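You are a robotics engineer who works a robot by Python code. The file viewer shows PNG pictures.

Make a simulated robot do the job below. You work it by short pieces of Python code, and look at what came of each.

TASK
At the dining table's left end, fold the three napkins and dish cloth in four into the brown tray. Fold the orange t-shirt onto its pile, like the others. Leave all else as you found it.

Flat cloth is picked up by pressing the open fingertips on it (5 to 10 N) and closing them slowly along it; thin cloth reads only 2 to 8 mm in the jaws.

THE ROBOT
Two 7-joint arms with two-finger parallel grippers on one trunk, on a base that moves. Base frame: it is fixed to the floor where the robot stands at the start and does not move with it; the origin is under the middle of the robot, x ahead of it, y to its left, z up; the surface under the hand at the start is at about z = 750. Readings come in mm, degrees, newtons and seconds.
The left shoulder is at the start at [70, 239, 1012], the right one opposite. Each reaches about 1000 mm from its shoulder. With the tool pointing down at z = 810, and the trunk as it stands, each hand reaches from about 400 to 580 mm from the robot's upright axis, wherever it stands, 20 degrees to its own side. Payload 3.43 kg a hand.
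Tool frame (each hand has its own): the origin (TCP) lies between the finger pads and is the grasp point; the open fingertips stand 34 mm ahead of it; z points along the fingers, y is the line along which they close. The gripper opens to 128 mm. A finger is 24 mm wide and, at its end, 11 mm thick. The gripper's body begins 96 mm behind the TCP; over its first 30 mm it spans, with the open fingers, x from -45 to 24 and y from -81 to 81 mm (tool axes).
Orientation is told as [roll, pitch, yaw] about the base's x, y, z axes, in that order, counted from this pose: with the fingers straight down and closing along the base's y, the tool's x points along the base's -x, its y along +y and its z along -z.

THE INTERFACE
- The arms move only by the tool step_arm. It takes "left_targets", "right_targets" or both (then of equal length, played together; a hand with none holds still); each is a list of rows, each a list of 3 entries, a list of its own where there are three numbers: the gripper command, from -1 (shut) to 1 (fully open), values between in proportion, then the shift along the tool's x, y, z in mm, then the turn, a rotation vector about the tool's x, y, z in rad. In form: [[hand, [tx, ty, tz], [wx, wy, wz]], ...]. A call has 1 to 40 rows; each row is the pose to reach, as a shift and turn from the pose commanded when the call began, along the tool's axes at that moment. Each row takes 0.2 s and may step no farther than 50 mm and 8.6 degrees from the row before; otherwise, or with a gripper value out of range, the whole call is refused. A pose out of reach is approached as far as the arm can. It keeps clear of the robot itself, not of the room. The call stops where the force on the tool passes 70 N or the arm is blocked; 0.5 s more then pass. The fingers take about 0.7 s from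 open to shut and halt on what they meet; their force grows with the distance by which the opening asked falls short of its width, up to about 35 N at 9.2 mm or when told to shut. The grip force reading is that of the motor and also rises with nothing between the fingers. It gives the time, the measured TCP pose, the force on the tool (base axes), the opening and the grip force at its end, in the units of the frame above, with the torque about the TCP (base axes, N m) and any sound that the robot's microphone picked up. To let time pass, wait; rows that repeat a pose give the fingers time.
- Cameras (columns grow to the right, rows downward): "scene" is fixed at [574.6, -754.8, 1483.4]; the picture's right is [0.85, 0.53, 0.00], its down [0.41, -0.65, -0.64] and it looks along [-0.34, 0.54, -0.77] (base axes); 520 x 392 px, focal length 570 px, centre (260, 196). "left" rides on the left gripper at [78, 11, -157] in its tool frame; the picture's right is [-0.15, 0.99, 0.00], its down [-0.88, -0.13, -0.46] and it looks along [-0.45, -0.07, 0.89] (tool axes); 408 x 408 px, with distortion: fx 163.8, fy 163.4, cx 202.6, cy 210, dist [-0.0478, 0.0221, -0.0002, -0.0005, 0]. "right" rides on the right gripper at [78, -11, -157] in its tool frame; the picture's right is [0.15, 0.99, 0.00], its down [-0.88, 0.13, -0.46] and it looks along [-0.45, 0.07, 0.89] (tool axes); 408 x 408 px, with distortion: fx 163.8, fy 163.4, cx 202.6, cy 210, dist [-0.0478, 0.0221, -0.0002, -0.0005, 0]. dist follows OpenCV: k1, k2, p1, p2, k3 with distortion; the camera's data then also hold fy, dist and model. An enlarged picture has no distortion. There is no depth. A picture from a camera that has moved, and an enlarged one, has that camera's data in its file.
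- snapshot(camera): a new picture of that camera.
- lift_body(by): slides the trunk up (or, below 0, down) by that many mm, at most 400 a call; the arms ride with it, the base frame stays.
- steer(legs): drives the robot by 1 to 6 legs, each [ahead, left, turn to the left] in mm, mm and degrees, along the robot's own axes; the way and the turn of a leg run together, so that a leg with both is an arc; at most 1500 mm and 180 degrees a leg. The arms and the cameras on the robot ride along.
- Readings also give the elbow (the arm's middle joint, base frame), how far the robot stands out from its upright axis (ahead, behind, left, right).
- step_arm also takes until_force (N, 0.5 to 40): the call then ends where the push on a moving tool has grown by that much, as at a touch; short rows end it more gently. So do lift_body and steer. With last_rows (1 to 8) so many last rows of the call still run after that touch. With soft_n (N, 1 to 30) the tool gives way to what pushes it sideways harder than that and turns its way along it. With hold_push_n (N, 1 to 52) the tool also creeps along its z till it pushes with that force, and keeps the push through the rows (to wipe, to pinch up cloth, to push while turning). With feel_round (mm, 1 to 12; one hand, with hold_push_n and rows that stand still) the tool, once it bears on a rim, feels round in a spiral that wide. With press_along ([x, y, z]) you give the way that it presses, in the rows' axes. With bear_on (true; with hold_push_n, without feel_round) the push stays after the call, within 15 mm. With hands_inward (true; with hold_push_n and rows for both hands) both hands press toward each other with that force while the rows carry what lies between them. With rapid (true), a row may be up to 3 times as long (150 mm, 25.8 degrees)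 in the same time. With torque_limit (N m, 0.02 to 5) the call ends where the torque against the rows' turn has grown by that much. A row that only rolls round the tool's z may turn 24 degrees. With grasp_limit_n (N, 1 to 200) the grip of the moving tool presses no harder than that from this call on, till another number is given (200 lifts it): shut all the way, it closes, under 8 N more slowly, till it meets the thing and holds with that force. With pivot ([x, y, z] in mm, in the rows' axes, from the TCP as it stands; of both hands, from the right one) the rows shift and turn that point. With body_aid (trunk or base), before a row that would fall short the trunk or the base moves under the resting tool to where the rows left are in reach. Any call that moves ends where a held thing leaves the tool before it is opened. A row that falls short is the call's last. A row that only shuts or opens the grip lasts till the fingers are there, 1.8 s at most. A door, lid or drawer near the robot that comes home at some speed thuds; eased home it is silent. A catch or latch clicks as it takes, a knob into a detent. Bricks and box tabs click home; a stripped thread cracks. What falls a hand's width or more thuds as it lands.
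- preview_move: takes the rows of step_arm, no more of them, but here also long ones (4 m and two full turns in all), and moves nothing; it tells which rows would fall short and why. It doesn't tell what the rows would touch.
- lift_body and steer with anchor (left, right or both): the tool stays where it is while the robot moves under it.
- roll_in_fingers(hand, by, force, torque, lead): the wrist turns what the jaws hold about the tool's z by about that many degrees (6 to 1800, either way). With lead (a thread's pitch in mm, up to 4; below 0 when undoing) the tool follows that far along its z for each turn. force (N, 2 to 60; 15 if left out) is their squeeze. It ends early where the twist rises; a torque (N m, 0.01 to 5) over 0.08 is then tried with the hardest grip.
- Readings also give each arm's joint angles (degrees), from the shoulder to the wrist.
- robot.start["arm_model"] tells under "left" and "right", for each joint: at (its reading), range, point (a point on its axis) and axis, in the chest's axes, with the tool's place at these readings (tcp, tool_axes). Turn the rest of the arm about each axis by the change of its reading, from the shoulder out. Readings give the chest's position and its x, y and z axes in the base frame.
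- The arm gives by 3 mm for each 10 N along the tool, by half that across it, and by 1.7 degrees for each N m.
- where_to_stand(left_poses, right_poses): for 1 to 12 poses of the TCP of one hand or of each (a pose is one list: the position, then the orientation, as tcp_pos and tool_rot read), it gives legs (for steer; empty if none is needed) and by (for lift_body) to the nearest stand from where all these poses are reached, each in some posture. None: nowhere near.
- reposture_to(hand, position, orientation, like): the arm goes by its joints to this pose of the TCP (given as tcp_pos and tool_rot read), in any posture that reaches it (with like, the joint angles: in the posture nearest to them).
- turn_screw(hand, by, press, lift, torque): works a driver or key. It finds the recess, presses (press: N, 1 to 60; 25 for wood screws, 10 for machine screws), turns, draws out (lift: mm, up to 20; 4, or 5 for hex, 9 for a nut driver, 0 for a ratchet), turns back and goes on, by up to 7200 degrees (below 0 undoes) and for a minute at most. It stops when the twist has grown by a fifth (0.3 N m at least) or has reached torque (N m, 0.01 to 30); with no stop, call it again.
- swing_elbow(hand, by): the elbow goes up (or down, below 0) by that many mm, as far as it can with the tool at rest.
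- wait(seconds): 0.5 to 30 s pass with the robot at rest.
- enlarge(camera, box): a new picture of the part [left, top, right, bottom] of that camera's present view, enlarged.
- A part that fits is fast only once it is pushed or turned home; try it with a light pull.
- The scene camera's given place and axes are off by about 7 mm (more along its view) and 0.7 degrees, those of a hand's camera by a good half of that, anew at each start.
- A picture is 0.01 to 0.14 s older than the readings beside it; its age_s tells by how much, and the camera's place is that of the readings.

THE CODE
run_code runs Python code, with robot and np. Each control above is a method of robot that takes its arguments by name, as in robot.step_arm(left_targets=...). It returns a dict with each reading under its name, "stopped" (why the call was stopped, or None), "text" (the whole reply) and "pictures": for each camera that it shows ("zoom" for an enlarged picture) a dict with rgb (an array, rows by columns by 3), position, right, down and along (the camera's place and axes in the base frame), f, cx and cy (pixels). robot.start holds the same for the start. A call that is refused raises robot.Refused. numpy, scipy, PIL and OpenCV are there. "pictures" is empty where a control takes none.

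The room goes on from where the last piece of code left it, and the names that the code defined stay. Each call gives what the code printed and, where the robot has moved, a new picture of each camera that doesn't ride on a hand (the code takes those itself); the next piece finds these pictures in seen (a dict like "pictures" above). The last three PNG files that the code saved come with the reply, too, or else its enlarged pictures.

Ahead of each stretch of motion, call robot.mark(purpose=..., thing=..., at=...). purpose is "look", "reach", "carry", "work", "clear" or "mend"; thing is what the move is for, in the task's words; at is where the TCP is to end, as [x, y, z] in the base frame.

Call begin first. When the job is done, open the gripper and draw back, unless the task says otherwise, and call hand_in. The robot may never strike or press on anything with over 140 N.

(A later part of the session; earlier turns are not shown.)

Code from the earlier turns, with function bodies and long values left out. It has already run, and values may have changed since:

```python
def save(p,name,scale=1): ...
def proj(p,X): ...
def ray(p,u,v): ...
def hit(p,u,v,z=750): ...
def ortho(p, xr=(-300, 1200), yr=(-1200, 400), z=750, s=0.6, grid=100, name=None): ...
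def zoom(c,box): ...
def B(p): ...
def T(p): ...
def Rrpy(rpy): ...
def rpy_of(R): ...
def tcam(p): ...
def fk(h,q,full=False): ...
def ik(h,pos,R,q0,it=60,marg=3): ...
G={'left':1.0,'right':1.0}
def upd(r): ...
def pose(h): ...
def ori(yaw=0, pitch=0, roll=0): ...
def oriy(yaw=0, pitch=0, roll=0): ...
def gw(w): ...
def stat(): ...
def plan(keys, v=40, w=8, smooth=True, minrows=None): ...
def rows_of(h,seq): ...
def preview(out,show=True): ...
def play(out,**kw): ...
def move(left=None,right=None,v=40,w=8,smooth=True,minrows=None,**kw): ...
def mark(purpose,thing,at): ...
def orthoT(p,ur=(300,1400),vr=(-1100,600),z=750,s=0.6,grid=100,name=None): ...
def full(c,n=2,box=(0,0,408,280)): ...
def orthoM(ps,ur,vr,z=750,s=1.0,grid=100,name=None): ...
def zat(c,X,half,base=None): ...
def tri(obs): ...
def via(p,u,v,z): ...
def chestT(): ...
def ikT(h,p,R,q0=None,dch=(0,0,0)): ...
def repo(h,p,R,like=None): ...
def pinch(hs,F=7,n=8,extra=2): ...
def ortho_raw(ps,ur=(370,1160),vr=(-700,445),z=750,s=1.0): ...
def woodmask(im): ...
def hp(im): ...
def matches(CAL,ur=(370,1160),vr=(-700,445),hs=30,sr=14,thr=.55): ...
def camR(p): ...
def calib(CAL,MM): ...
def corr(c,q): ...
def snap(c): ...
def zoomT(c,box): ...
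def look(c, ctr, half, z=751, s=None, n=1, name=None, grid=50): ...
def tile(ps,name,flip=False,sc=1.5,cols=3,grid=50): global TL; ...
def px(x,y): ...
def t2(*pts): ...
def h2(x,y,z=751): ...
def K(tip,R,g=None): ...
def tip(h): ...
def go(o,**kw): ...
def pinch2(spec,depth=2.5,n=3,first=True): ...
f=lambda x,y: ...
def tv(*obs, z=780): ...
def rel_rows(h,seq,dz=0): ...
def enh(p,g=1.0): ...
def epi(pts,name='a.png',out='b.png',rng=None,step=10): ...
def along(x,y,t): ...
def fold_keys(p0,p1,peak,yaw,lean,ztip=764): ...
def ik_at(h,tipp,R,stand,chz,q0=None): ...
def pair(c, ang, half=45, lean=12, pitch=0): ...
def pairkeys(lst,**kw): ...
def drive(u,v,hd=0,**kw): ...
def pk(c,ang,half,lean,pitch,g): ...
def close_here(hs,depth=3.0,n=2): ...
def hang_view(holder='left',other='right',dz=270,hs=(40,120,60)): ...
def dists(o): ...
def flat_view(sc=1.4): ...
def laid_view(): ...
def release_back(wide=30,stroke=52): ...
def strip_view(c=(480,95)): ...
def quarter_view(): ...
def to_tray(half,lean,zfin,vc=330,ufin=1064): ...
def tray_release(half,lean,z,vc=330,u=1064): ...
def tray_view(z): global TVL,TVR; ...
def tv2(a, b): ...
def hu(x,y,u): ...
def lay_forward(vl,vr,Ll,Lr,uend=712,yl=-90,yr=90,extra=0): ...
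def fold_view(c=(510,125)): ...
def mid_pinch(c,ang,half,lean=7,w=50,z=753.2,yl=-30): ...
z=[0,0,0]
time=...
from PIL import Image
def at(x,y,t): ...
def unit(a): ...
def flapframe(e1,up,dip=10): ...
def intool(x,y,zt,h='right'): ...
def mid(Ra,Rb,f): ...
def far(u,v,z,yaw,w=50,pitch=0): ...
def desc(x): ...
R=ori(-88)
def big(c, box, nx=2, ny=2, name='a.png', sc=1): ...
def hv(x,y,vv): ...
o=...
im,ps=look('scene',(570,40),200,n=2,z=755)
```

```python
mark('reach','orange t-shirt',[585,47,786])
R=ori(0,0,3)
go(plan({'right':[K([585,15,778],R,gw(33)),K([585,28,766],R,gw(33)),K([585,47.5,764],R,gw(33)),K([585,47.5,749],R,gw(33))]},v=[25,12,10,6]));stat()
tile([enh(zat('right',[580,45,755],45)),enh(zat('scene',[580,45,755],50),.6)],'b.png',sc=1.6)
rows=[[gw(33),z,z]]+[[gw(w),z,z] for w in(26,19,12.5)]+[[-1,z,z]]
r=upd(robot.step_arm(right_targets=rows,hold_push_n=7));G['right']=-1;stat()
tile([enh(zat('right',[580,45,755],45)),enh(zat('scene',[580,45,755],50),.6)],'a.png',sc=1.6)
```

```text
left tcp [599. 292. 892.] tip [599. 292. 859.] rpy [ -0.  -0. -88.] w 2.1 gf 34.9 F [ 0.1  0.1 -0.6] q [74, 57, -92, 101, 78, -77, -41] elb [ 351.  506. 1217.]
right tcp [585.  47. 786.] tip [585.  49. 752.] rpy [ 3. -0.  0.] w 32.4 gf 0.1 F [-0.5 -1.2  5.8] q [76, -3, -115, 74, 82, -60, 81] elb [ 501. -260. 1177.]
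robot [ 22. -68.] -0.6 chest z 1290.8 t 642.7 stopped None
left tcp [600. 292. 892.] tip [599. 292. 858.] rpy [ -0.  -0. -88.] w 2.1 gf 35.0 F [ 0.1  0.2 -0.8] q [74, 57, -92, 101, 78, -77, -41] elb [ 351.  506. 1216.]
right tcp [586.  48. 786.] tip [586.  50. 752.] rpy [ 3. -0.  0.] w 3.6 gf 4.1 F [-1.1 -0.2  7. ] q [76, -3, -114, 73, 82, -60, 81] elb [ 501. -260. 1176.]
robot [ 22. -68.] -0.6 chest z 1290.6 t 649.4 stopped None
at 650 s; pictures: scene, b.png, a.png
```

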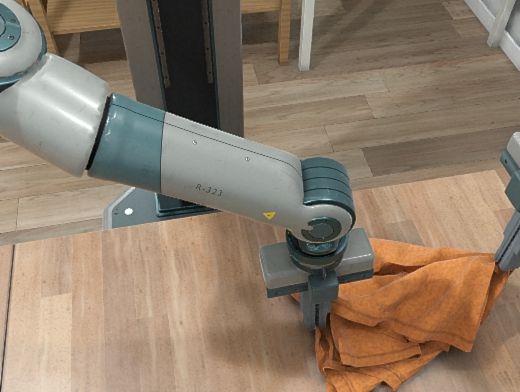

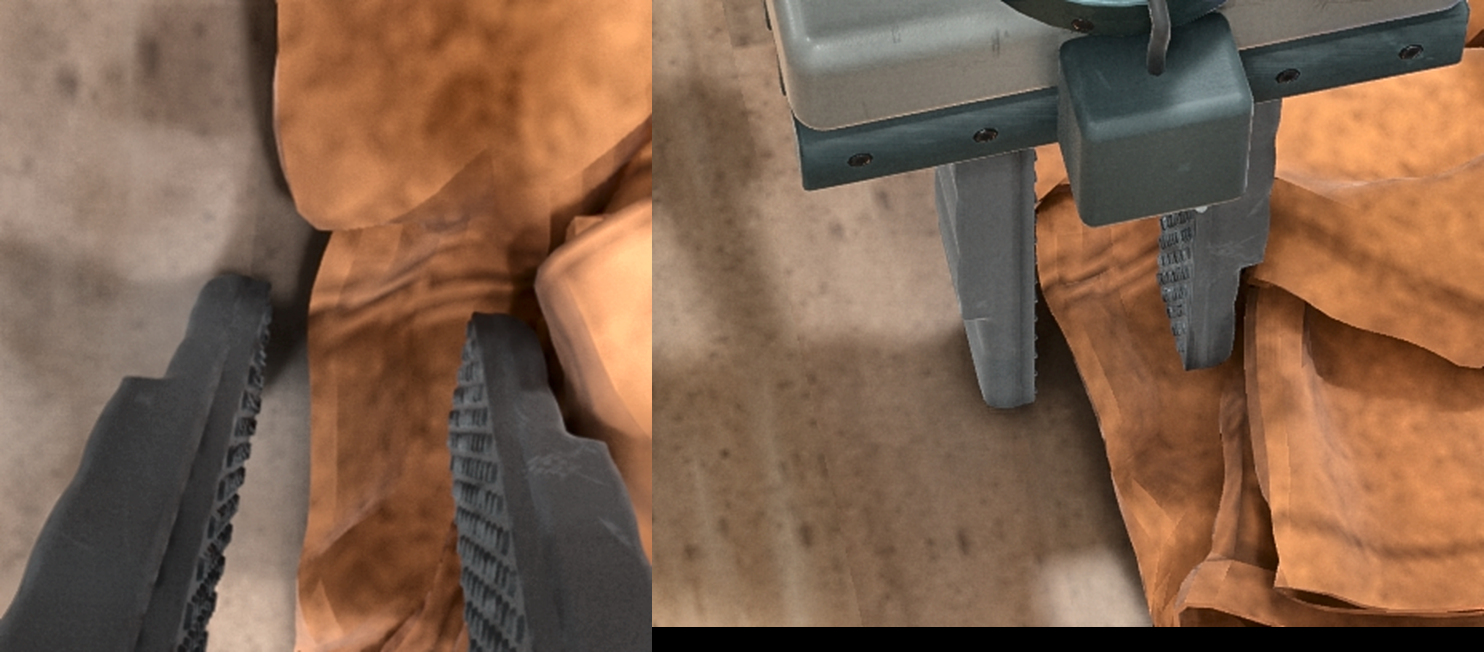

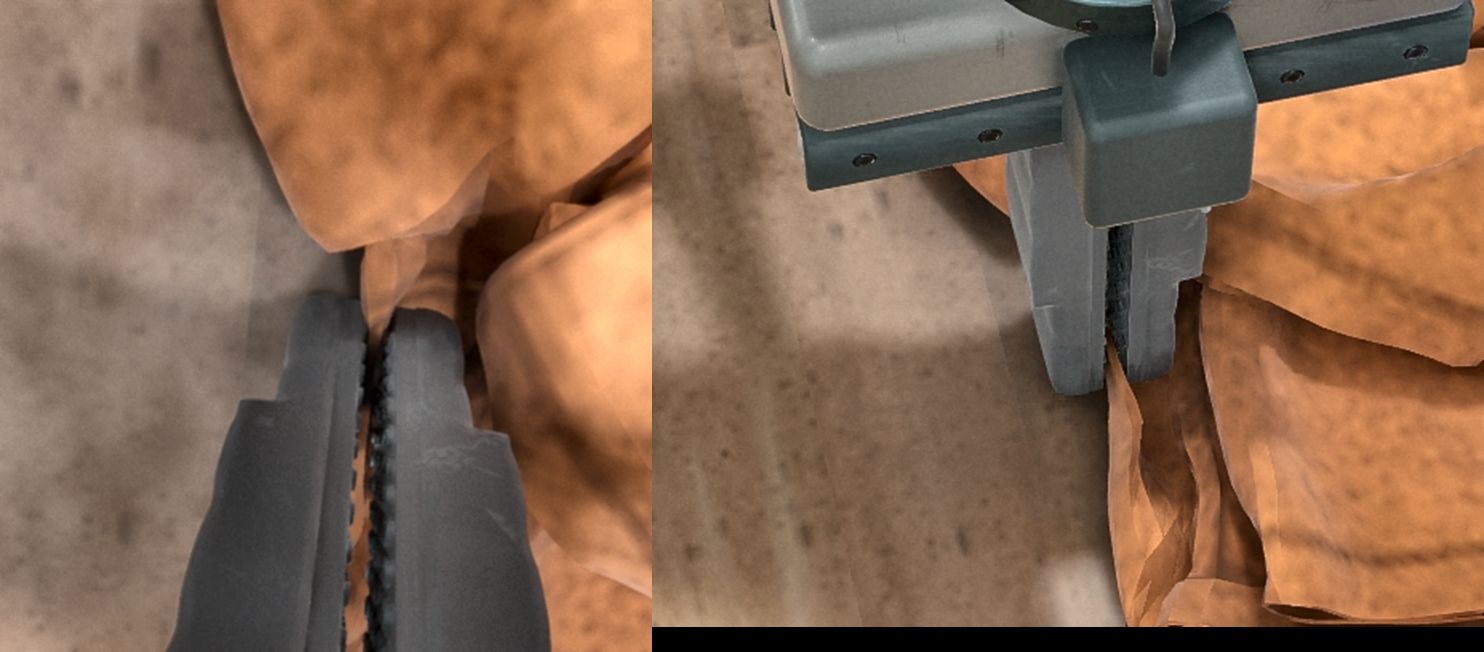

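```python
mark('work','orange t-shirt',[600,-50,1334])
o=plan({'left':[K([600,285,805],ori(-88),-1),K([600,287,805],ori(-88),gw(30)),K([598,330,880],oriy(-90,15),gw(60)),K([595,310,900],oriy(-90,38),gw(70)),K([590,270,890],oriy(-90,55),gw(80))],
        'right':[K([586,48,775],ori(0),-1),K([587,46,795],ori(0),-1),K([592,40,900],ori(20),-1),K([598,10,1040],ori(55),-1),K([600,-50,1160],ori(90),-1)]},v=[20,12,28,32,32],w=8,minrows=[1,2,1,1,1])
go(o);upd(robot.lift_body(by=140));stat();time.sleep(2)
tile([enh(snap('left')),enh(snap('scene'),.6),enh(snap('right'))],'a.png',sc=1.4)
```

```text
left tcp [ 589.  297. 1049.] tip [ 589.  269. 1029.] rpy [  0. -55. -90.] w 80.1 gf 0.0 F [1.1 2.4 0.4] q [55, 65, -77, 80, 139, -65, -100] elb [ 276.  542. 1316.]
right tcp [ 600.  -50. 1330.] tip [ 600.  -50. 1296.] rpy [ 0.  0. 90.] w 2.4 gf 35.5 F [-0.9 -0.7 -0.8] q [107, 12, -92, 91, 106, -91, -12] elb [ 496. -375. 1553.]
robot [ 22. -68.] -0.6 chest z 1430.4 t 657.6 stopped None
at 659 s; pictures: scene, a.png
```

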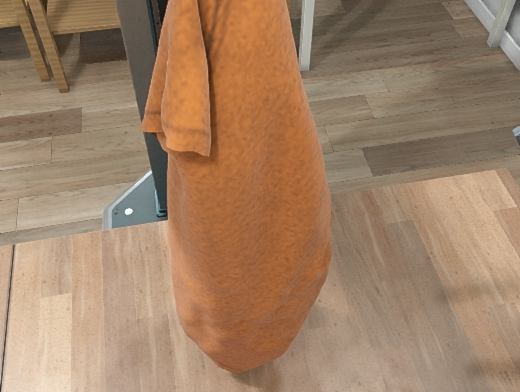

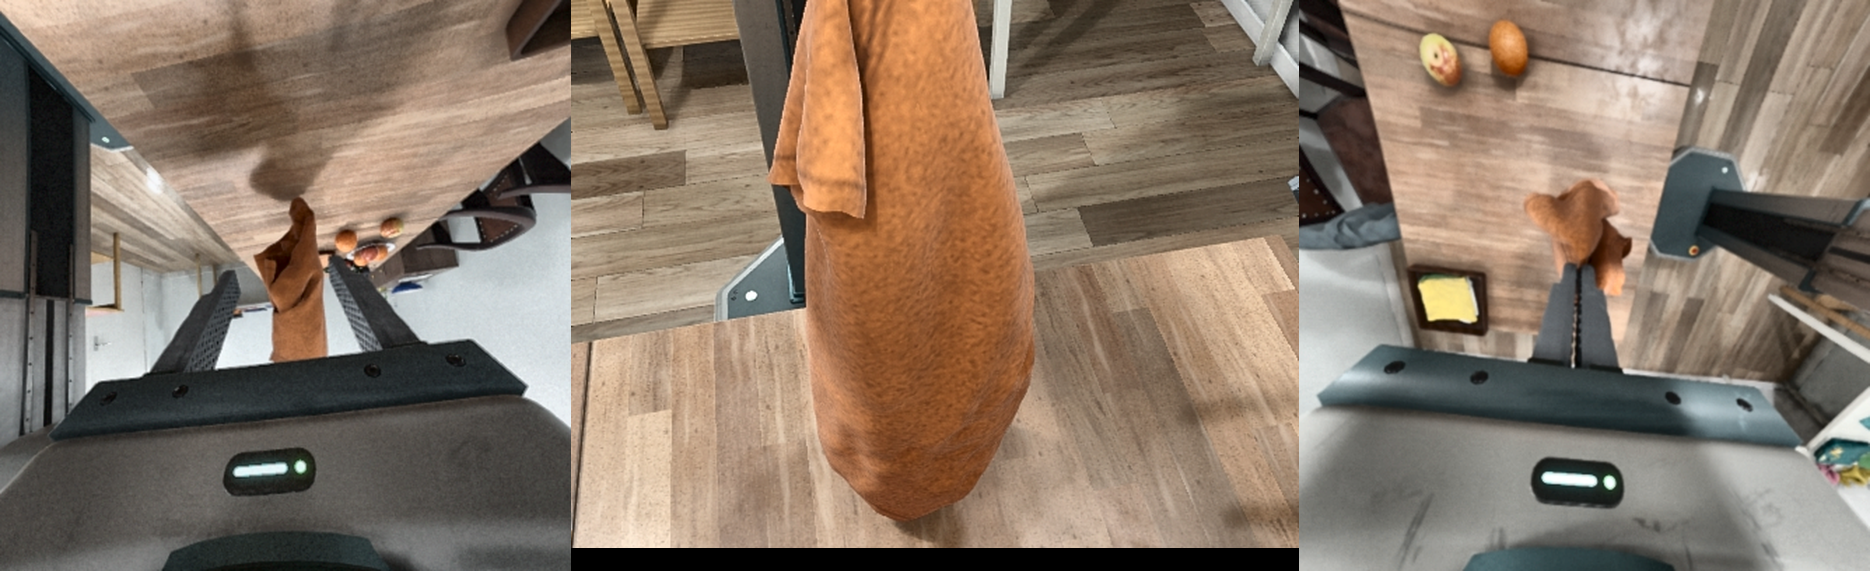

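```python
tile([enh(zat('left',[570,-20,945],58)),enh(zat('right',[560,-30,1000],50))],'a.png',sc=2.3)
```

```text
at 659 s; pictures: a.png
```

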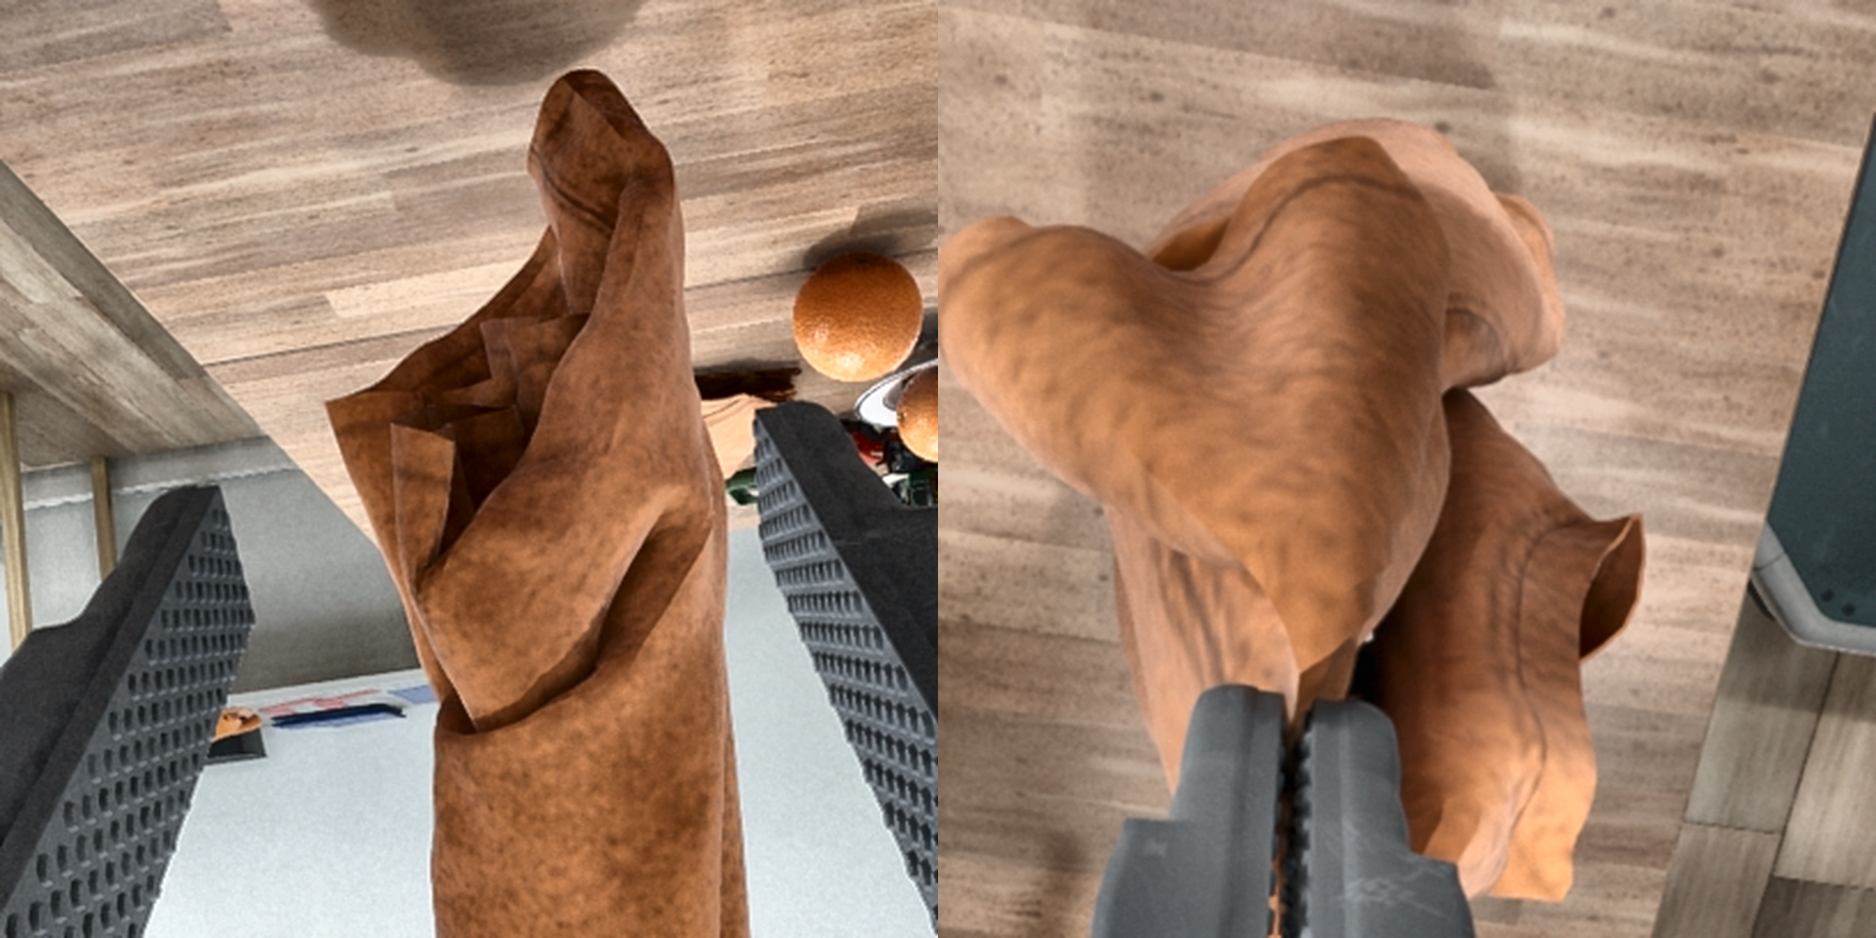

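```python
mark('reach','orange t-shirt',[580,200,1070])
go(plan({'right':[K([600,-50,1300],ori(-35),-1)],'left':[K([590,230,1060],oriy(-90,68),gw(80))]},v=20,w=6));stat();time.sleep(3)
tile([enh(zat('left',[600,-10,1000],62)),enh(zat('scene',[600,-20,1030],130),.6),enh(zat('right',[600,-20,1000],50))],'a.png',sc=1.41)
```

```text
left tcp [ 591.  261. 1073.] tip [ 591.  230. 1060.] rpy [  0. -68. -90.] w 80.1 gf 0.0 F [1.1 2.5 0.6] q [48, 62, -69, 78, 148, -68, -104] elb [ 276.  532. 1288.]
right tcp [ 601.  -50. 1335.] tip [ 601.  -50. 1301.] rpy [ -0.   0. -35.] w 2.4 gf 35.4 F [-1.2 -0.7 -0.6] q [117, 11, -105, 91, 116, -81, 109] elb [ 474. -366. 1613.]
robot [ 22. -68.] -0.6 chest z 1429.2 t 663.5 stopped None
at 666 s; pictures: scene, a.png
```

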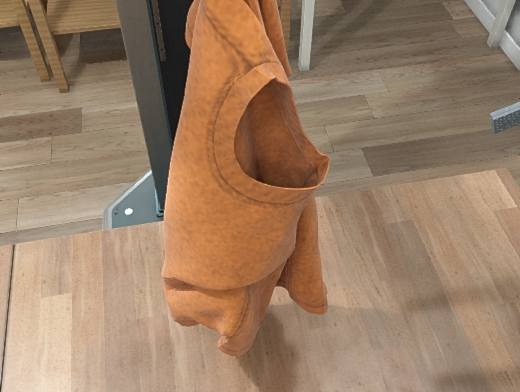

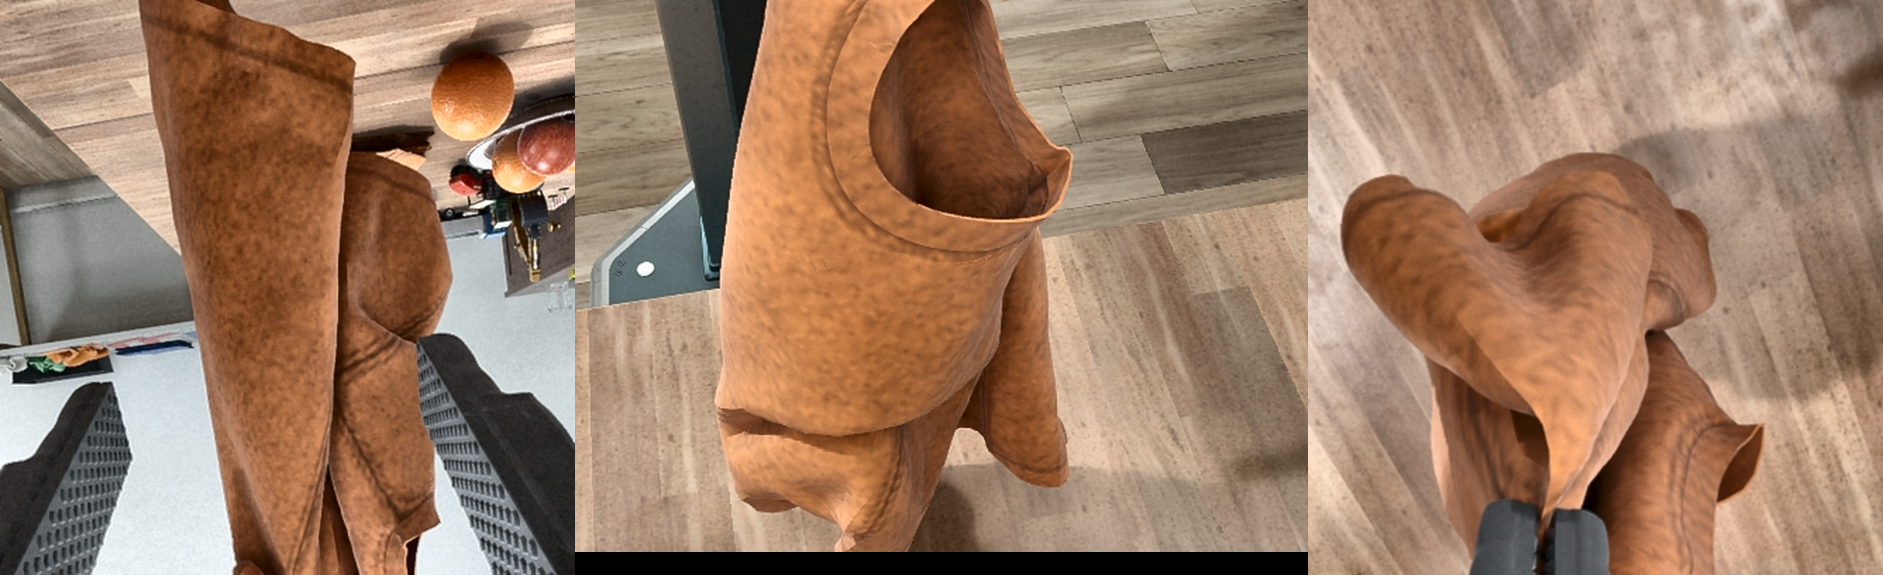

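```python
N2,_=t2((1070,150),(1762,425));print(N2,_,t2((1070,150),(440,523)))
c=N2+[-35,-10,-60]
tile([enh(zat('left',c,42)),enh(zat('scene',c,85),.6)],'a.png',sc=2)
```

```text
[ 646.    17.9 1154.8] [0.4, 0.4] (array([ 657.5,   16.4, 1149. ]), [12.4, 12.4])
at 666 s; pictures: a.png
```

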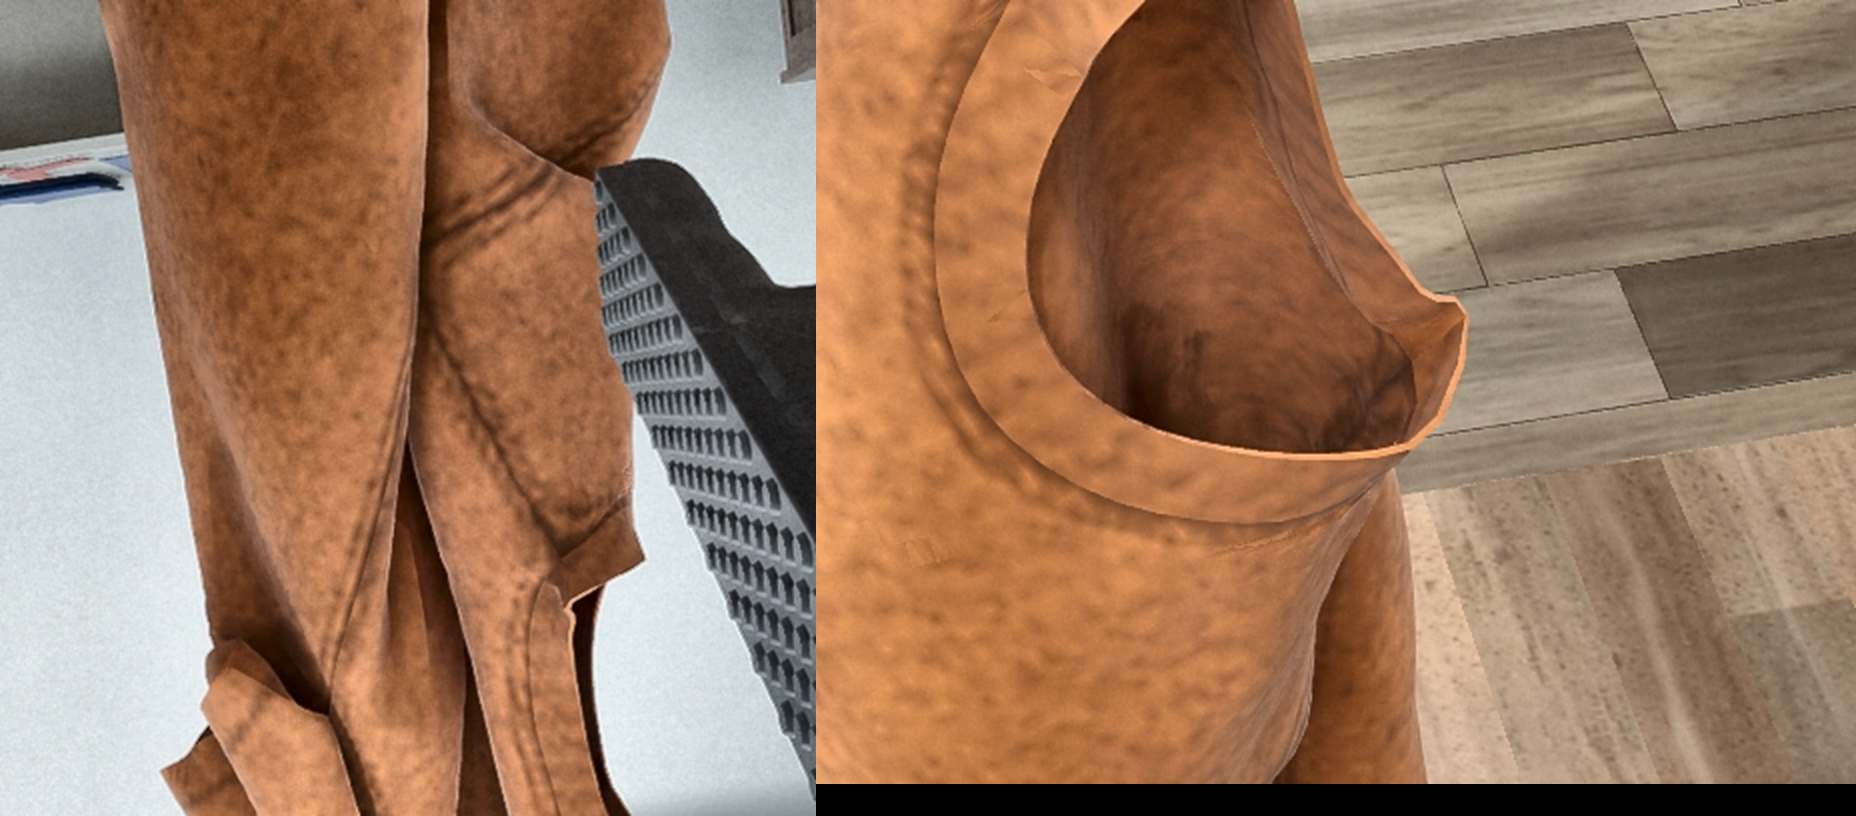

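```python
SHL0=[zat('left',[600,10,1090],50),zat('left',[600,10,930],60)]
tile([enh(SHL0[0]),enh(SHL0[1]),enh(zat('scene',[600,0,930],100),.6)],'a.png',sc=1.41)
Image.open('a.png').save('c.png')
im,_=look('right',(600,-10),130,z=1080,n=2,grid=20);tile_=enh({'rgb':np.array(im)},.6);Image.fromarray(tile_['rgb']).save('b.png')
```

```text
at 666 s; pictures: a.png, c.png, b.png
```

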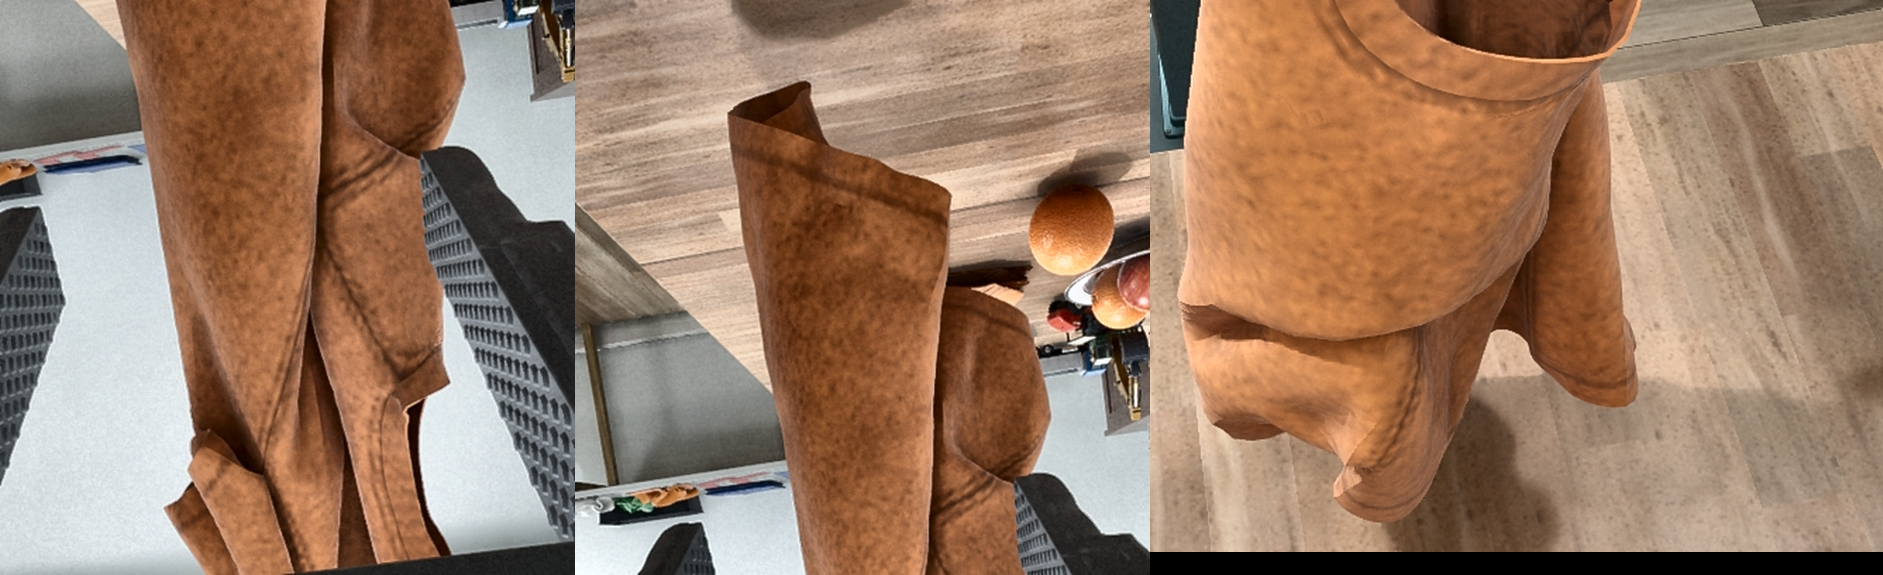

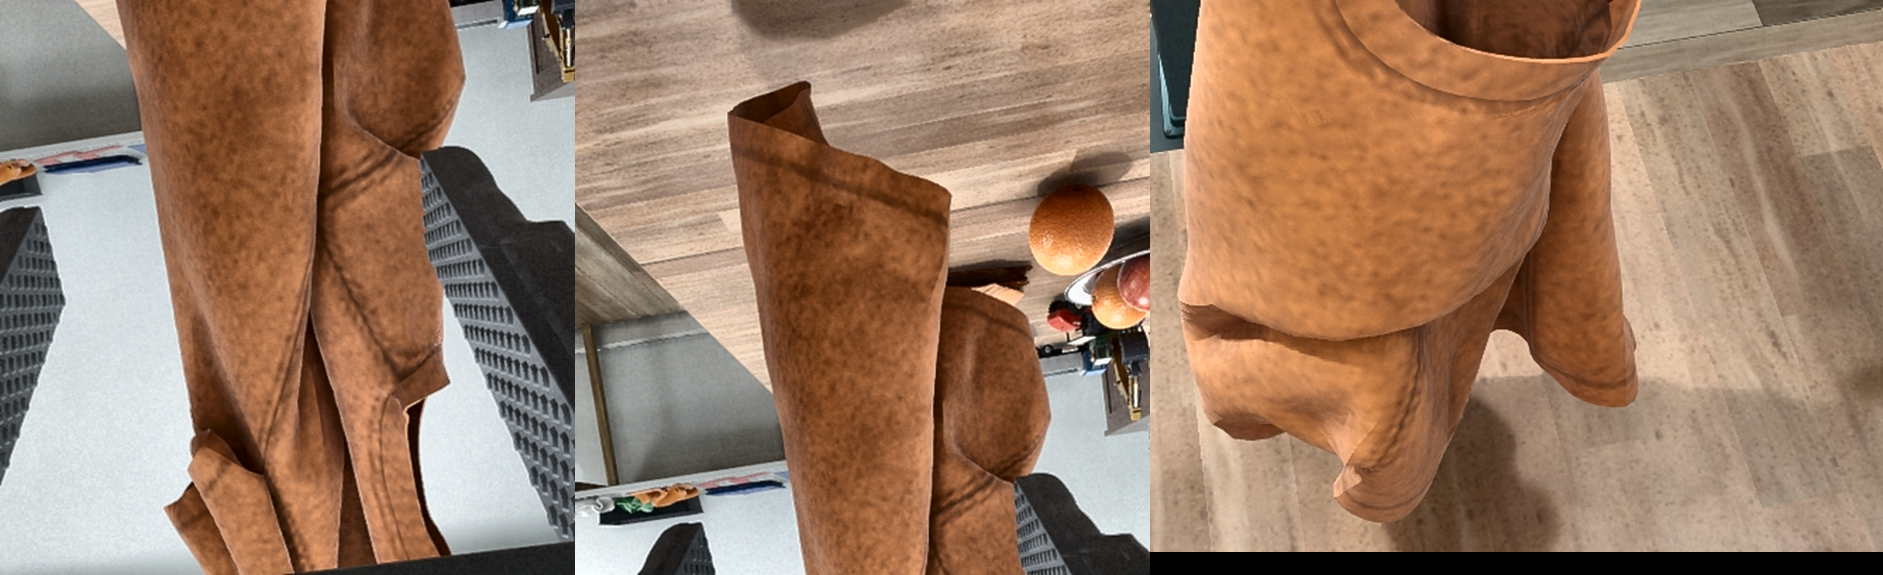

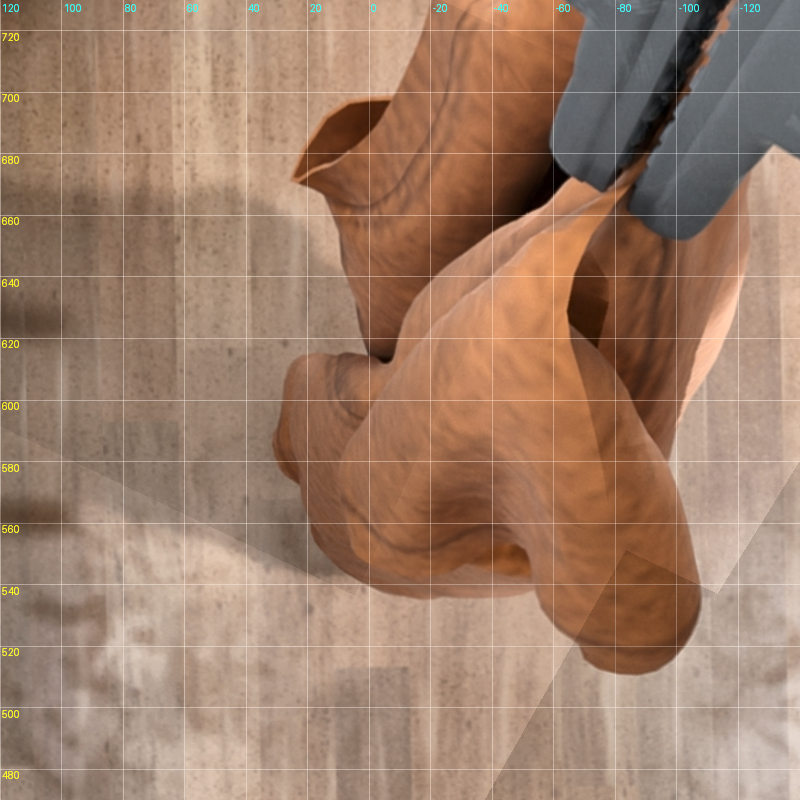

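```python
for nm,q,vv in[('collar seam',(392,388),12),('seam mid',(355,310),4),('seam low',(322,262),0),('left edge',(316,330),-5),('right edge',(443,300),-25),('lobe edge',(312,300),10),('lobe',(270,300),20),('armhole',(360,175),-10),('collar pt',(404,411),18)]:
    print(nm,hv(*q,vv))
```

```text
collar seam [ 641.   12. 1140.]
seam mid [ 630.    4. 1104.]
seam low [ 617.    0. 1080.]
left edge [ 611.   -5. 1112.]
right edge [ 675.  -25. 1107.]
lobe edge [ 610.   10. 1096.]
lobe [ 592.   20. 1093.]
armhole [ 641.  -10. 1042.]
collar pt [ 645.   18. 1150.]
at 666 s; pictures: none, as the robot has not moved
```

```python
epi([(1560,150),(1545,225),(1490,290),(1425,328)],rng=(440,600),step=10)
Image.open('b.png').crop((0,0,575,575)).resize((1150,1150),Image.BICUBIC).save('b.png')
```

```text
at 666 s; pictures: b.png
```

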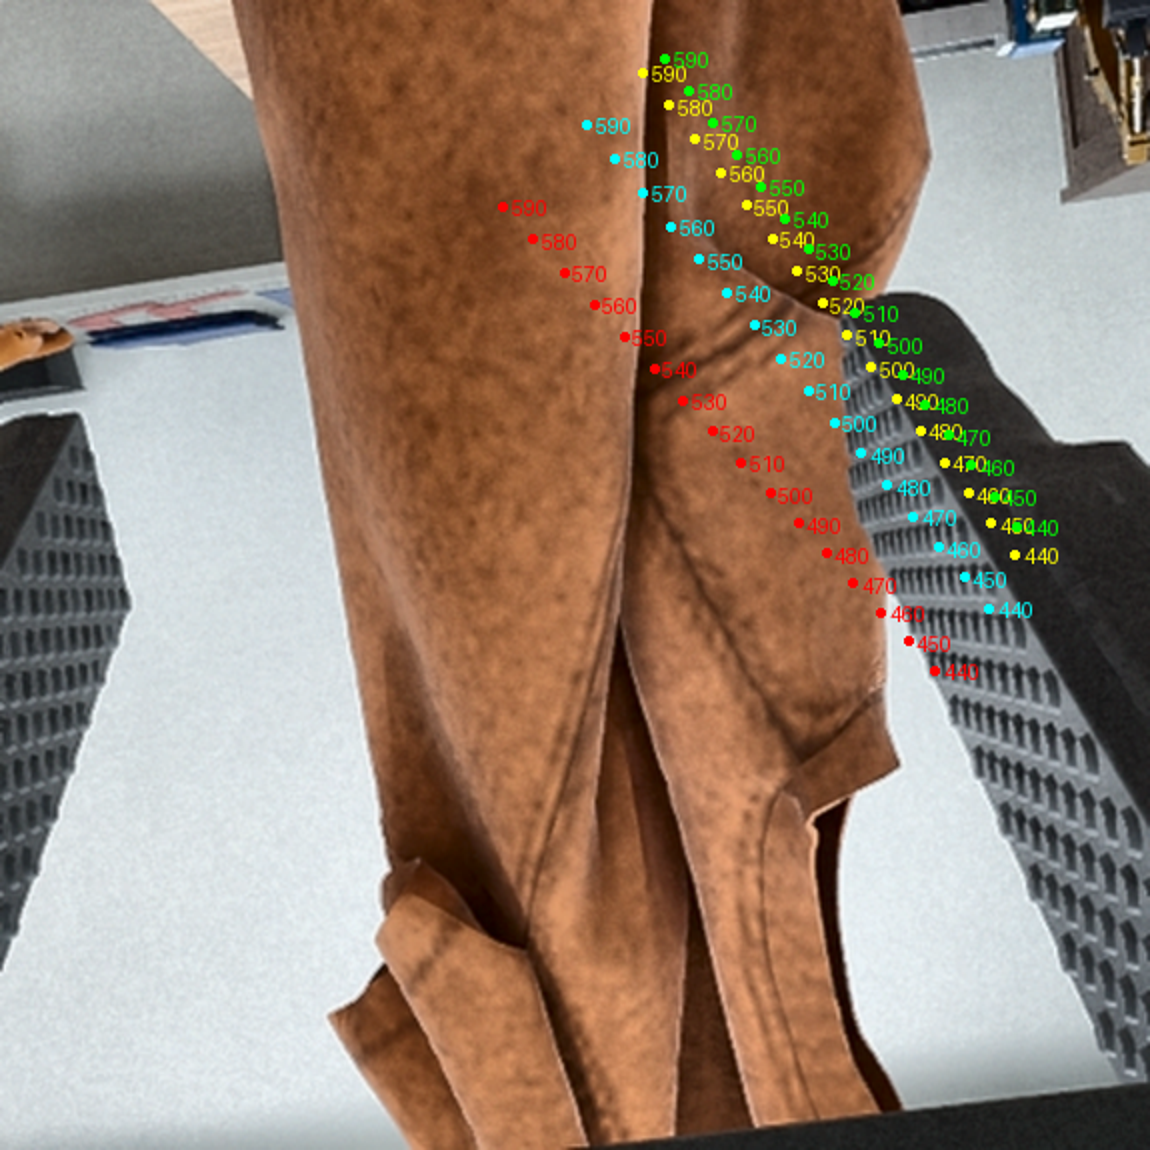

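```python
for q,ts in[((1560,150),(460,480,500,520,540)),((1545,225),(500,520,540,560)),((1490,290),(515,535)),((1425,328),(510,))]:
    print(q,[at(*q,t).round().tolist() for t in ts])
```

```text
(1560, 150) [[670.0, -8.0, 1108.0], [659.0, -5.0, 1093.0], [647.0, -1.0, 1077.0], [636.0, 2.0, 1061.0], [624.0, 6.0, 1045.0]]
(1545, 225) [[665.0, -10.0, 1063.0], [654.0, -6.0, 1046.0], [643.0, -3.0, 1030.0], [632.0, 0.0, 1013.0]]
(1490, 290) [[670.0, -28.0, 1038.0], [660.0, -25.0, 1021.0]]
(1425, 328) [[680.0, -51.0, 1036.0]]
at 666 s; pictures: none, as the robot has not moved
```

```python
RS=oriy(-98,84)
mark('reach','orange t-shirt',np.array([656,36,1121])-34*RS[:,2])
go(plan({'left':[K([650,130,1112],oriy(-96,80),gw(70)),K([657,36,1121],RS,gw(66))]},v=[30,20]));stat();time.sleep(.5)
c=[640,0,1115]
SHL1=zat('left',c,75)
tile([enh(SHL1),enh(zat('right',[640,10,1115],32)),enh(zat('scene',c,90),.6)],'a.png',sc=1.41)
```

```text
left tcp [ 661.   69. 1125.] tip [ 656.   36. 1121.] rpy [ -2. -84. -96.] w 66.9 gf 0.1 F [0.1 2.8 1. ] q [48, 38, -56, 69, 144, -74, -95] elb [ 374.  409. 1209.]
right tcp [ 600.  -50. 1335.] tip [ 600.  -50. 1301.] rpy [ -0.   0. -35.] w 2.4 gf 34.9 F [-0.9 -0.4 -0.4] q [117, 11, -105, 92, 116, -81, 109] elb [ 474. -365. 1614.]
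robot [ 22. -68.] -0.6 chest z 1430.0 t 668.8 stopped None
at 669 s; pictures: scene, a.png
```

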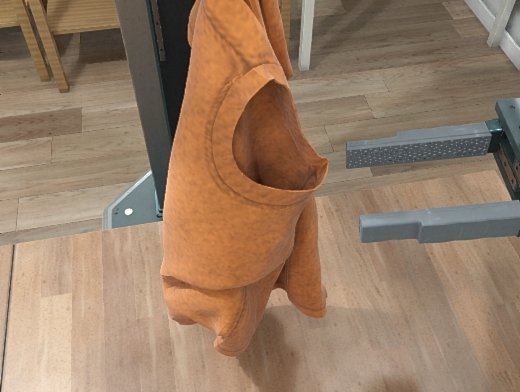

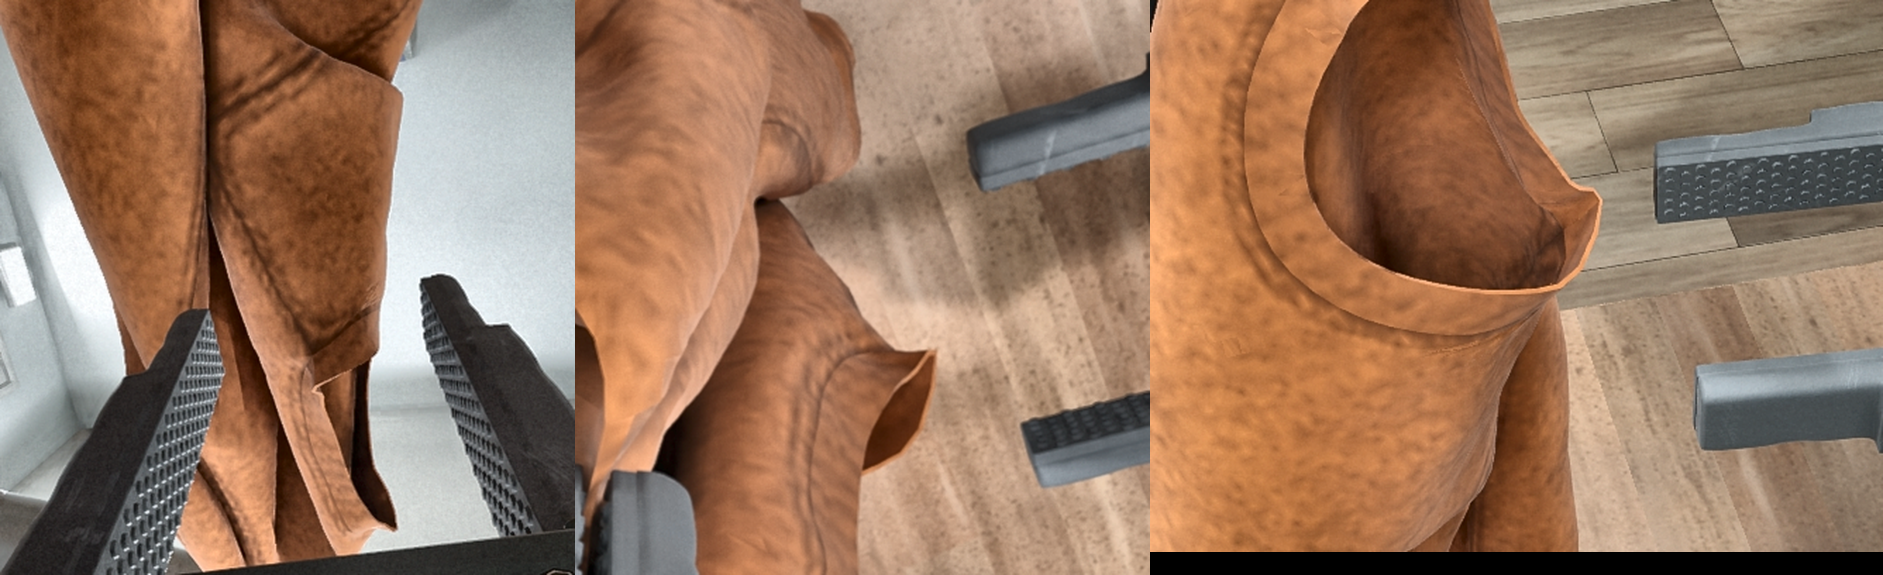

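```python
tile([enh(SHL1),enh(SHL0[0])],'a.png',sc=1.41)
for nm,a,b in[('collar seam',(310,350),(392,385)),('collar pt',(314,391),(404,411)),('seam at edge',(214,190),(319,255)),('armhole end',(316,48),(395,146)),('armhole2',(213,127),(324,198)),('crease top',(208,205),(311,312)),('front collar stitch',(378,303),(443,343))]:
    print(nm,t2(a,(b[0]+575,b[1])))
```

```text
collar seam (array([ 643.1,   -8.7, 1142.5]), [0.6, 0.6])
collar pt (array([ 645.9,    9.4, 1152.5]), [0.3, 0.3])
seam at edge (array([ 616.5,   -4.2, 1075.5]), [1.2, 1.2])
armhole end (array([ 659.4,  -19.4, 1031. ]), [0.5, 0.5])
armhole2 (array([ 6.2190e+02, -3.0000e-01,  1.0518e+03]), [1.1, 1.1])
crease top (array([ 610.6,   -7.3, 1091.3]), [11.8, 11.8])
front collar stitch (array([ 671.6,  -21.6, 1128. ]), [0.0, 0.0])
at 669 s; pictures: a.png
```

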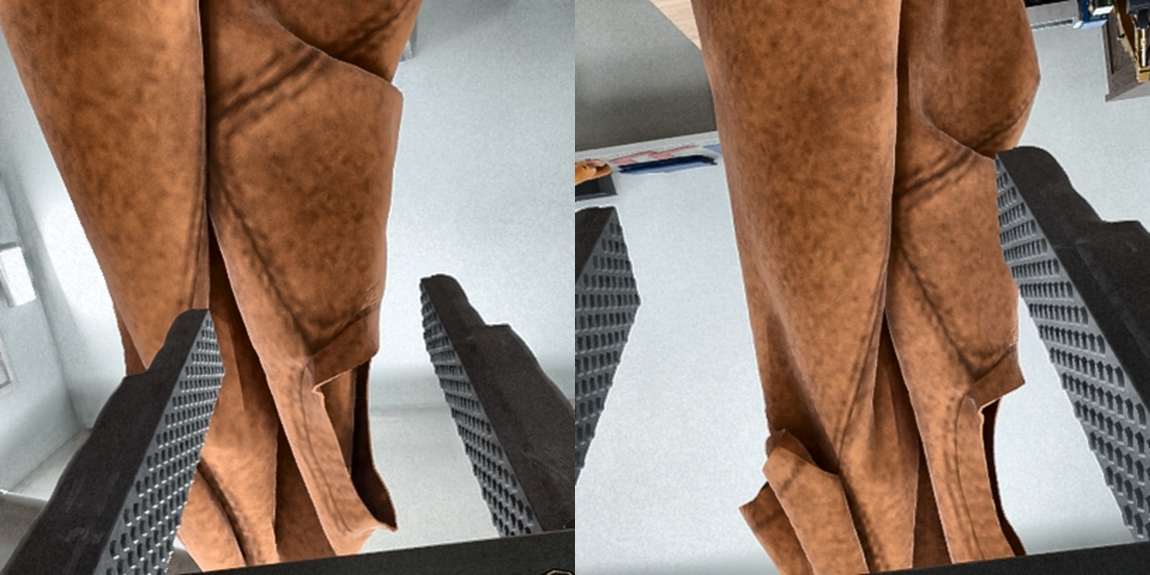

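```python
zt=unit([np.cos(np.radians(-82)),np.sin(np.radians(-82)),-0.08]);xt=np.array([-.26,0,-.96]);xt=unit(xt-xt@zt*zt);RS2=np.stack([xt,np.cross(zt,xt),zt],1)
yv=RS2[:,1]*np.sign(RS2[0,1]);print(yv)
inner=np.array([617.5,-6,1114]);M0=inner+31*yv
mark('reach','orange t-shirt',M0+28*zt-34*zt)
go(plan({'left':[K(M0-20*zt+4*yv,RS2,gw(62)),K(M0+1*yv,RS2,gw(62)),K(M0+28*zt-1*yv,RS2,gw(62))]},v=[12,10,10],w=6));stat()
tile([enh(zat('left',c,75)),enh(zat('right',[640,0,1115],32)),enh(zat('scene',c,90),.6)],'a.png',sc=1.41)
```

```text
[ 0.95357915  0.15488074 -0.25826102]
left tcp [ 646.    5. 1107.] tip [ 651.  -29. 1105.] rpy [-73. -74.  -8.] w 60.9 gf 0.1 F [0.3 3.1 1.3] q [36, 38, -50, 88, 136, -46, -74] elb [ 322.  414. 1160.]
right tcp [ 600.  -49. 1335.] tip [ 600.  -49. 1301.] rpy [ -0.   0. -35.] w 2.4 gf 34.9 F [-1.3 -0.6 -0.4] q [117, 11, -105, 91, 116, -81, 109] elb [ 474. -365. 1614.]
robot [ 22. -68.] -0.6 chest z 1430.4 t 671.4 stopped None
at 673 s; pictures: scene, a.png
```

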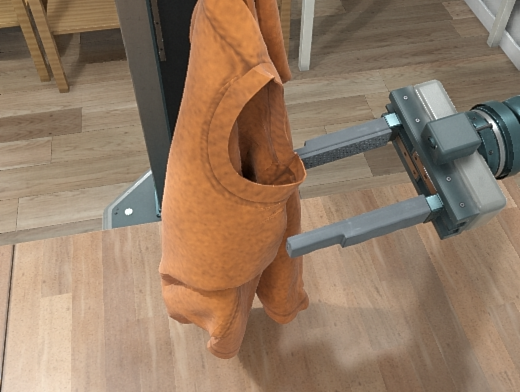

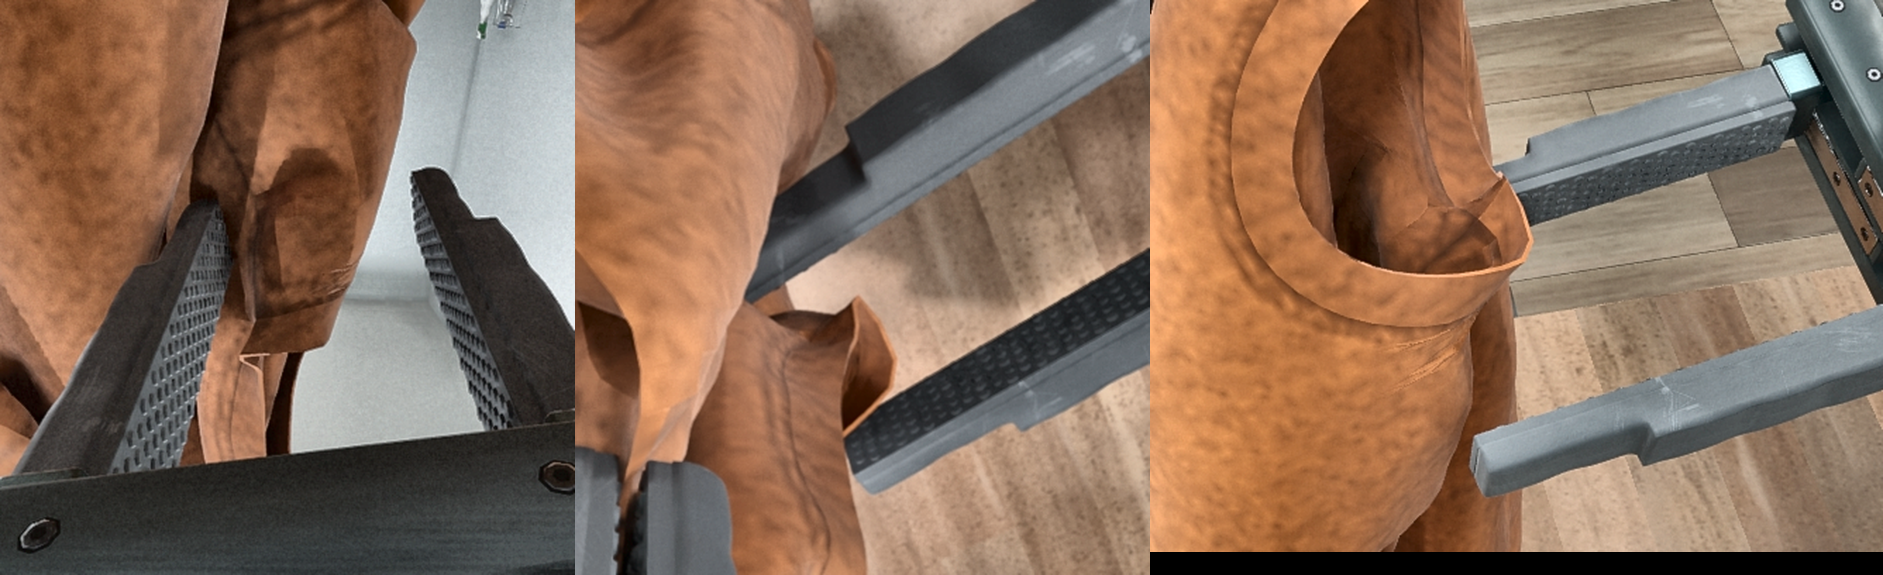

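```python
p,Rr=pose('left');tp=tip('left')
for nm,pts in[('collar pt',[(245,355),(857,297)]),('collar pt s',[(857,297),(1500,174)]),('collar base',[(250,318),(775,318)]),('collar base s',[(250,318),(1470,207)])]:
    X,e=t2(*pts);print(nm,X,e,(Rr.T@(X-tp)).round(1))
tile([enh(zat('left',tp+Rr@[0,-15,0],42)),enh(zat('right',tp+Rr@[0,-15,0],16))],'b.png',sc=2)
```

```text
collar pt [ 629.9   -2.8 1140.1] [1.5, 1.5] [-27.5 -25.2 -31.2]
collar pt s [ 629.7   -3.4 1145.3] [1.0, 1.0] [-32.4 -26.9 -31.1]
collar base [ 629.7  -22.1 1136.4] [1.1, 1.1] [-24.6 -27.5 -11.9]
collar base s [ 629.2  -12.  1132.3] [1.0, 1.0] [-20.1 -25.3 -21.6]
at 673 s; pictures: b.png
```

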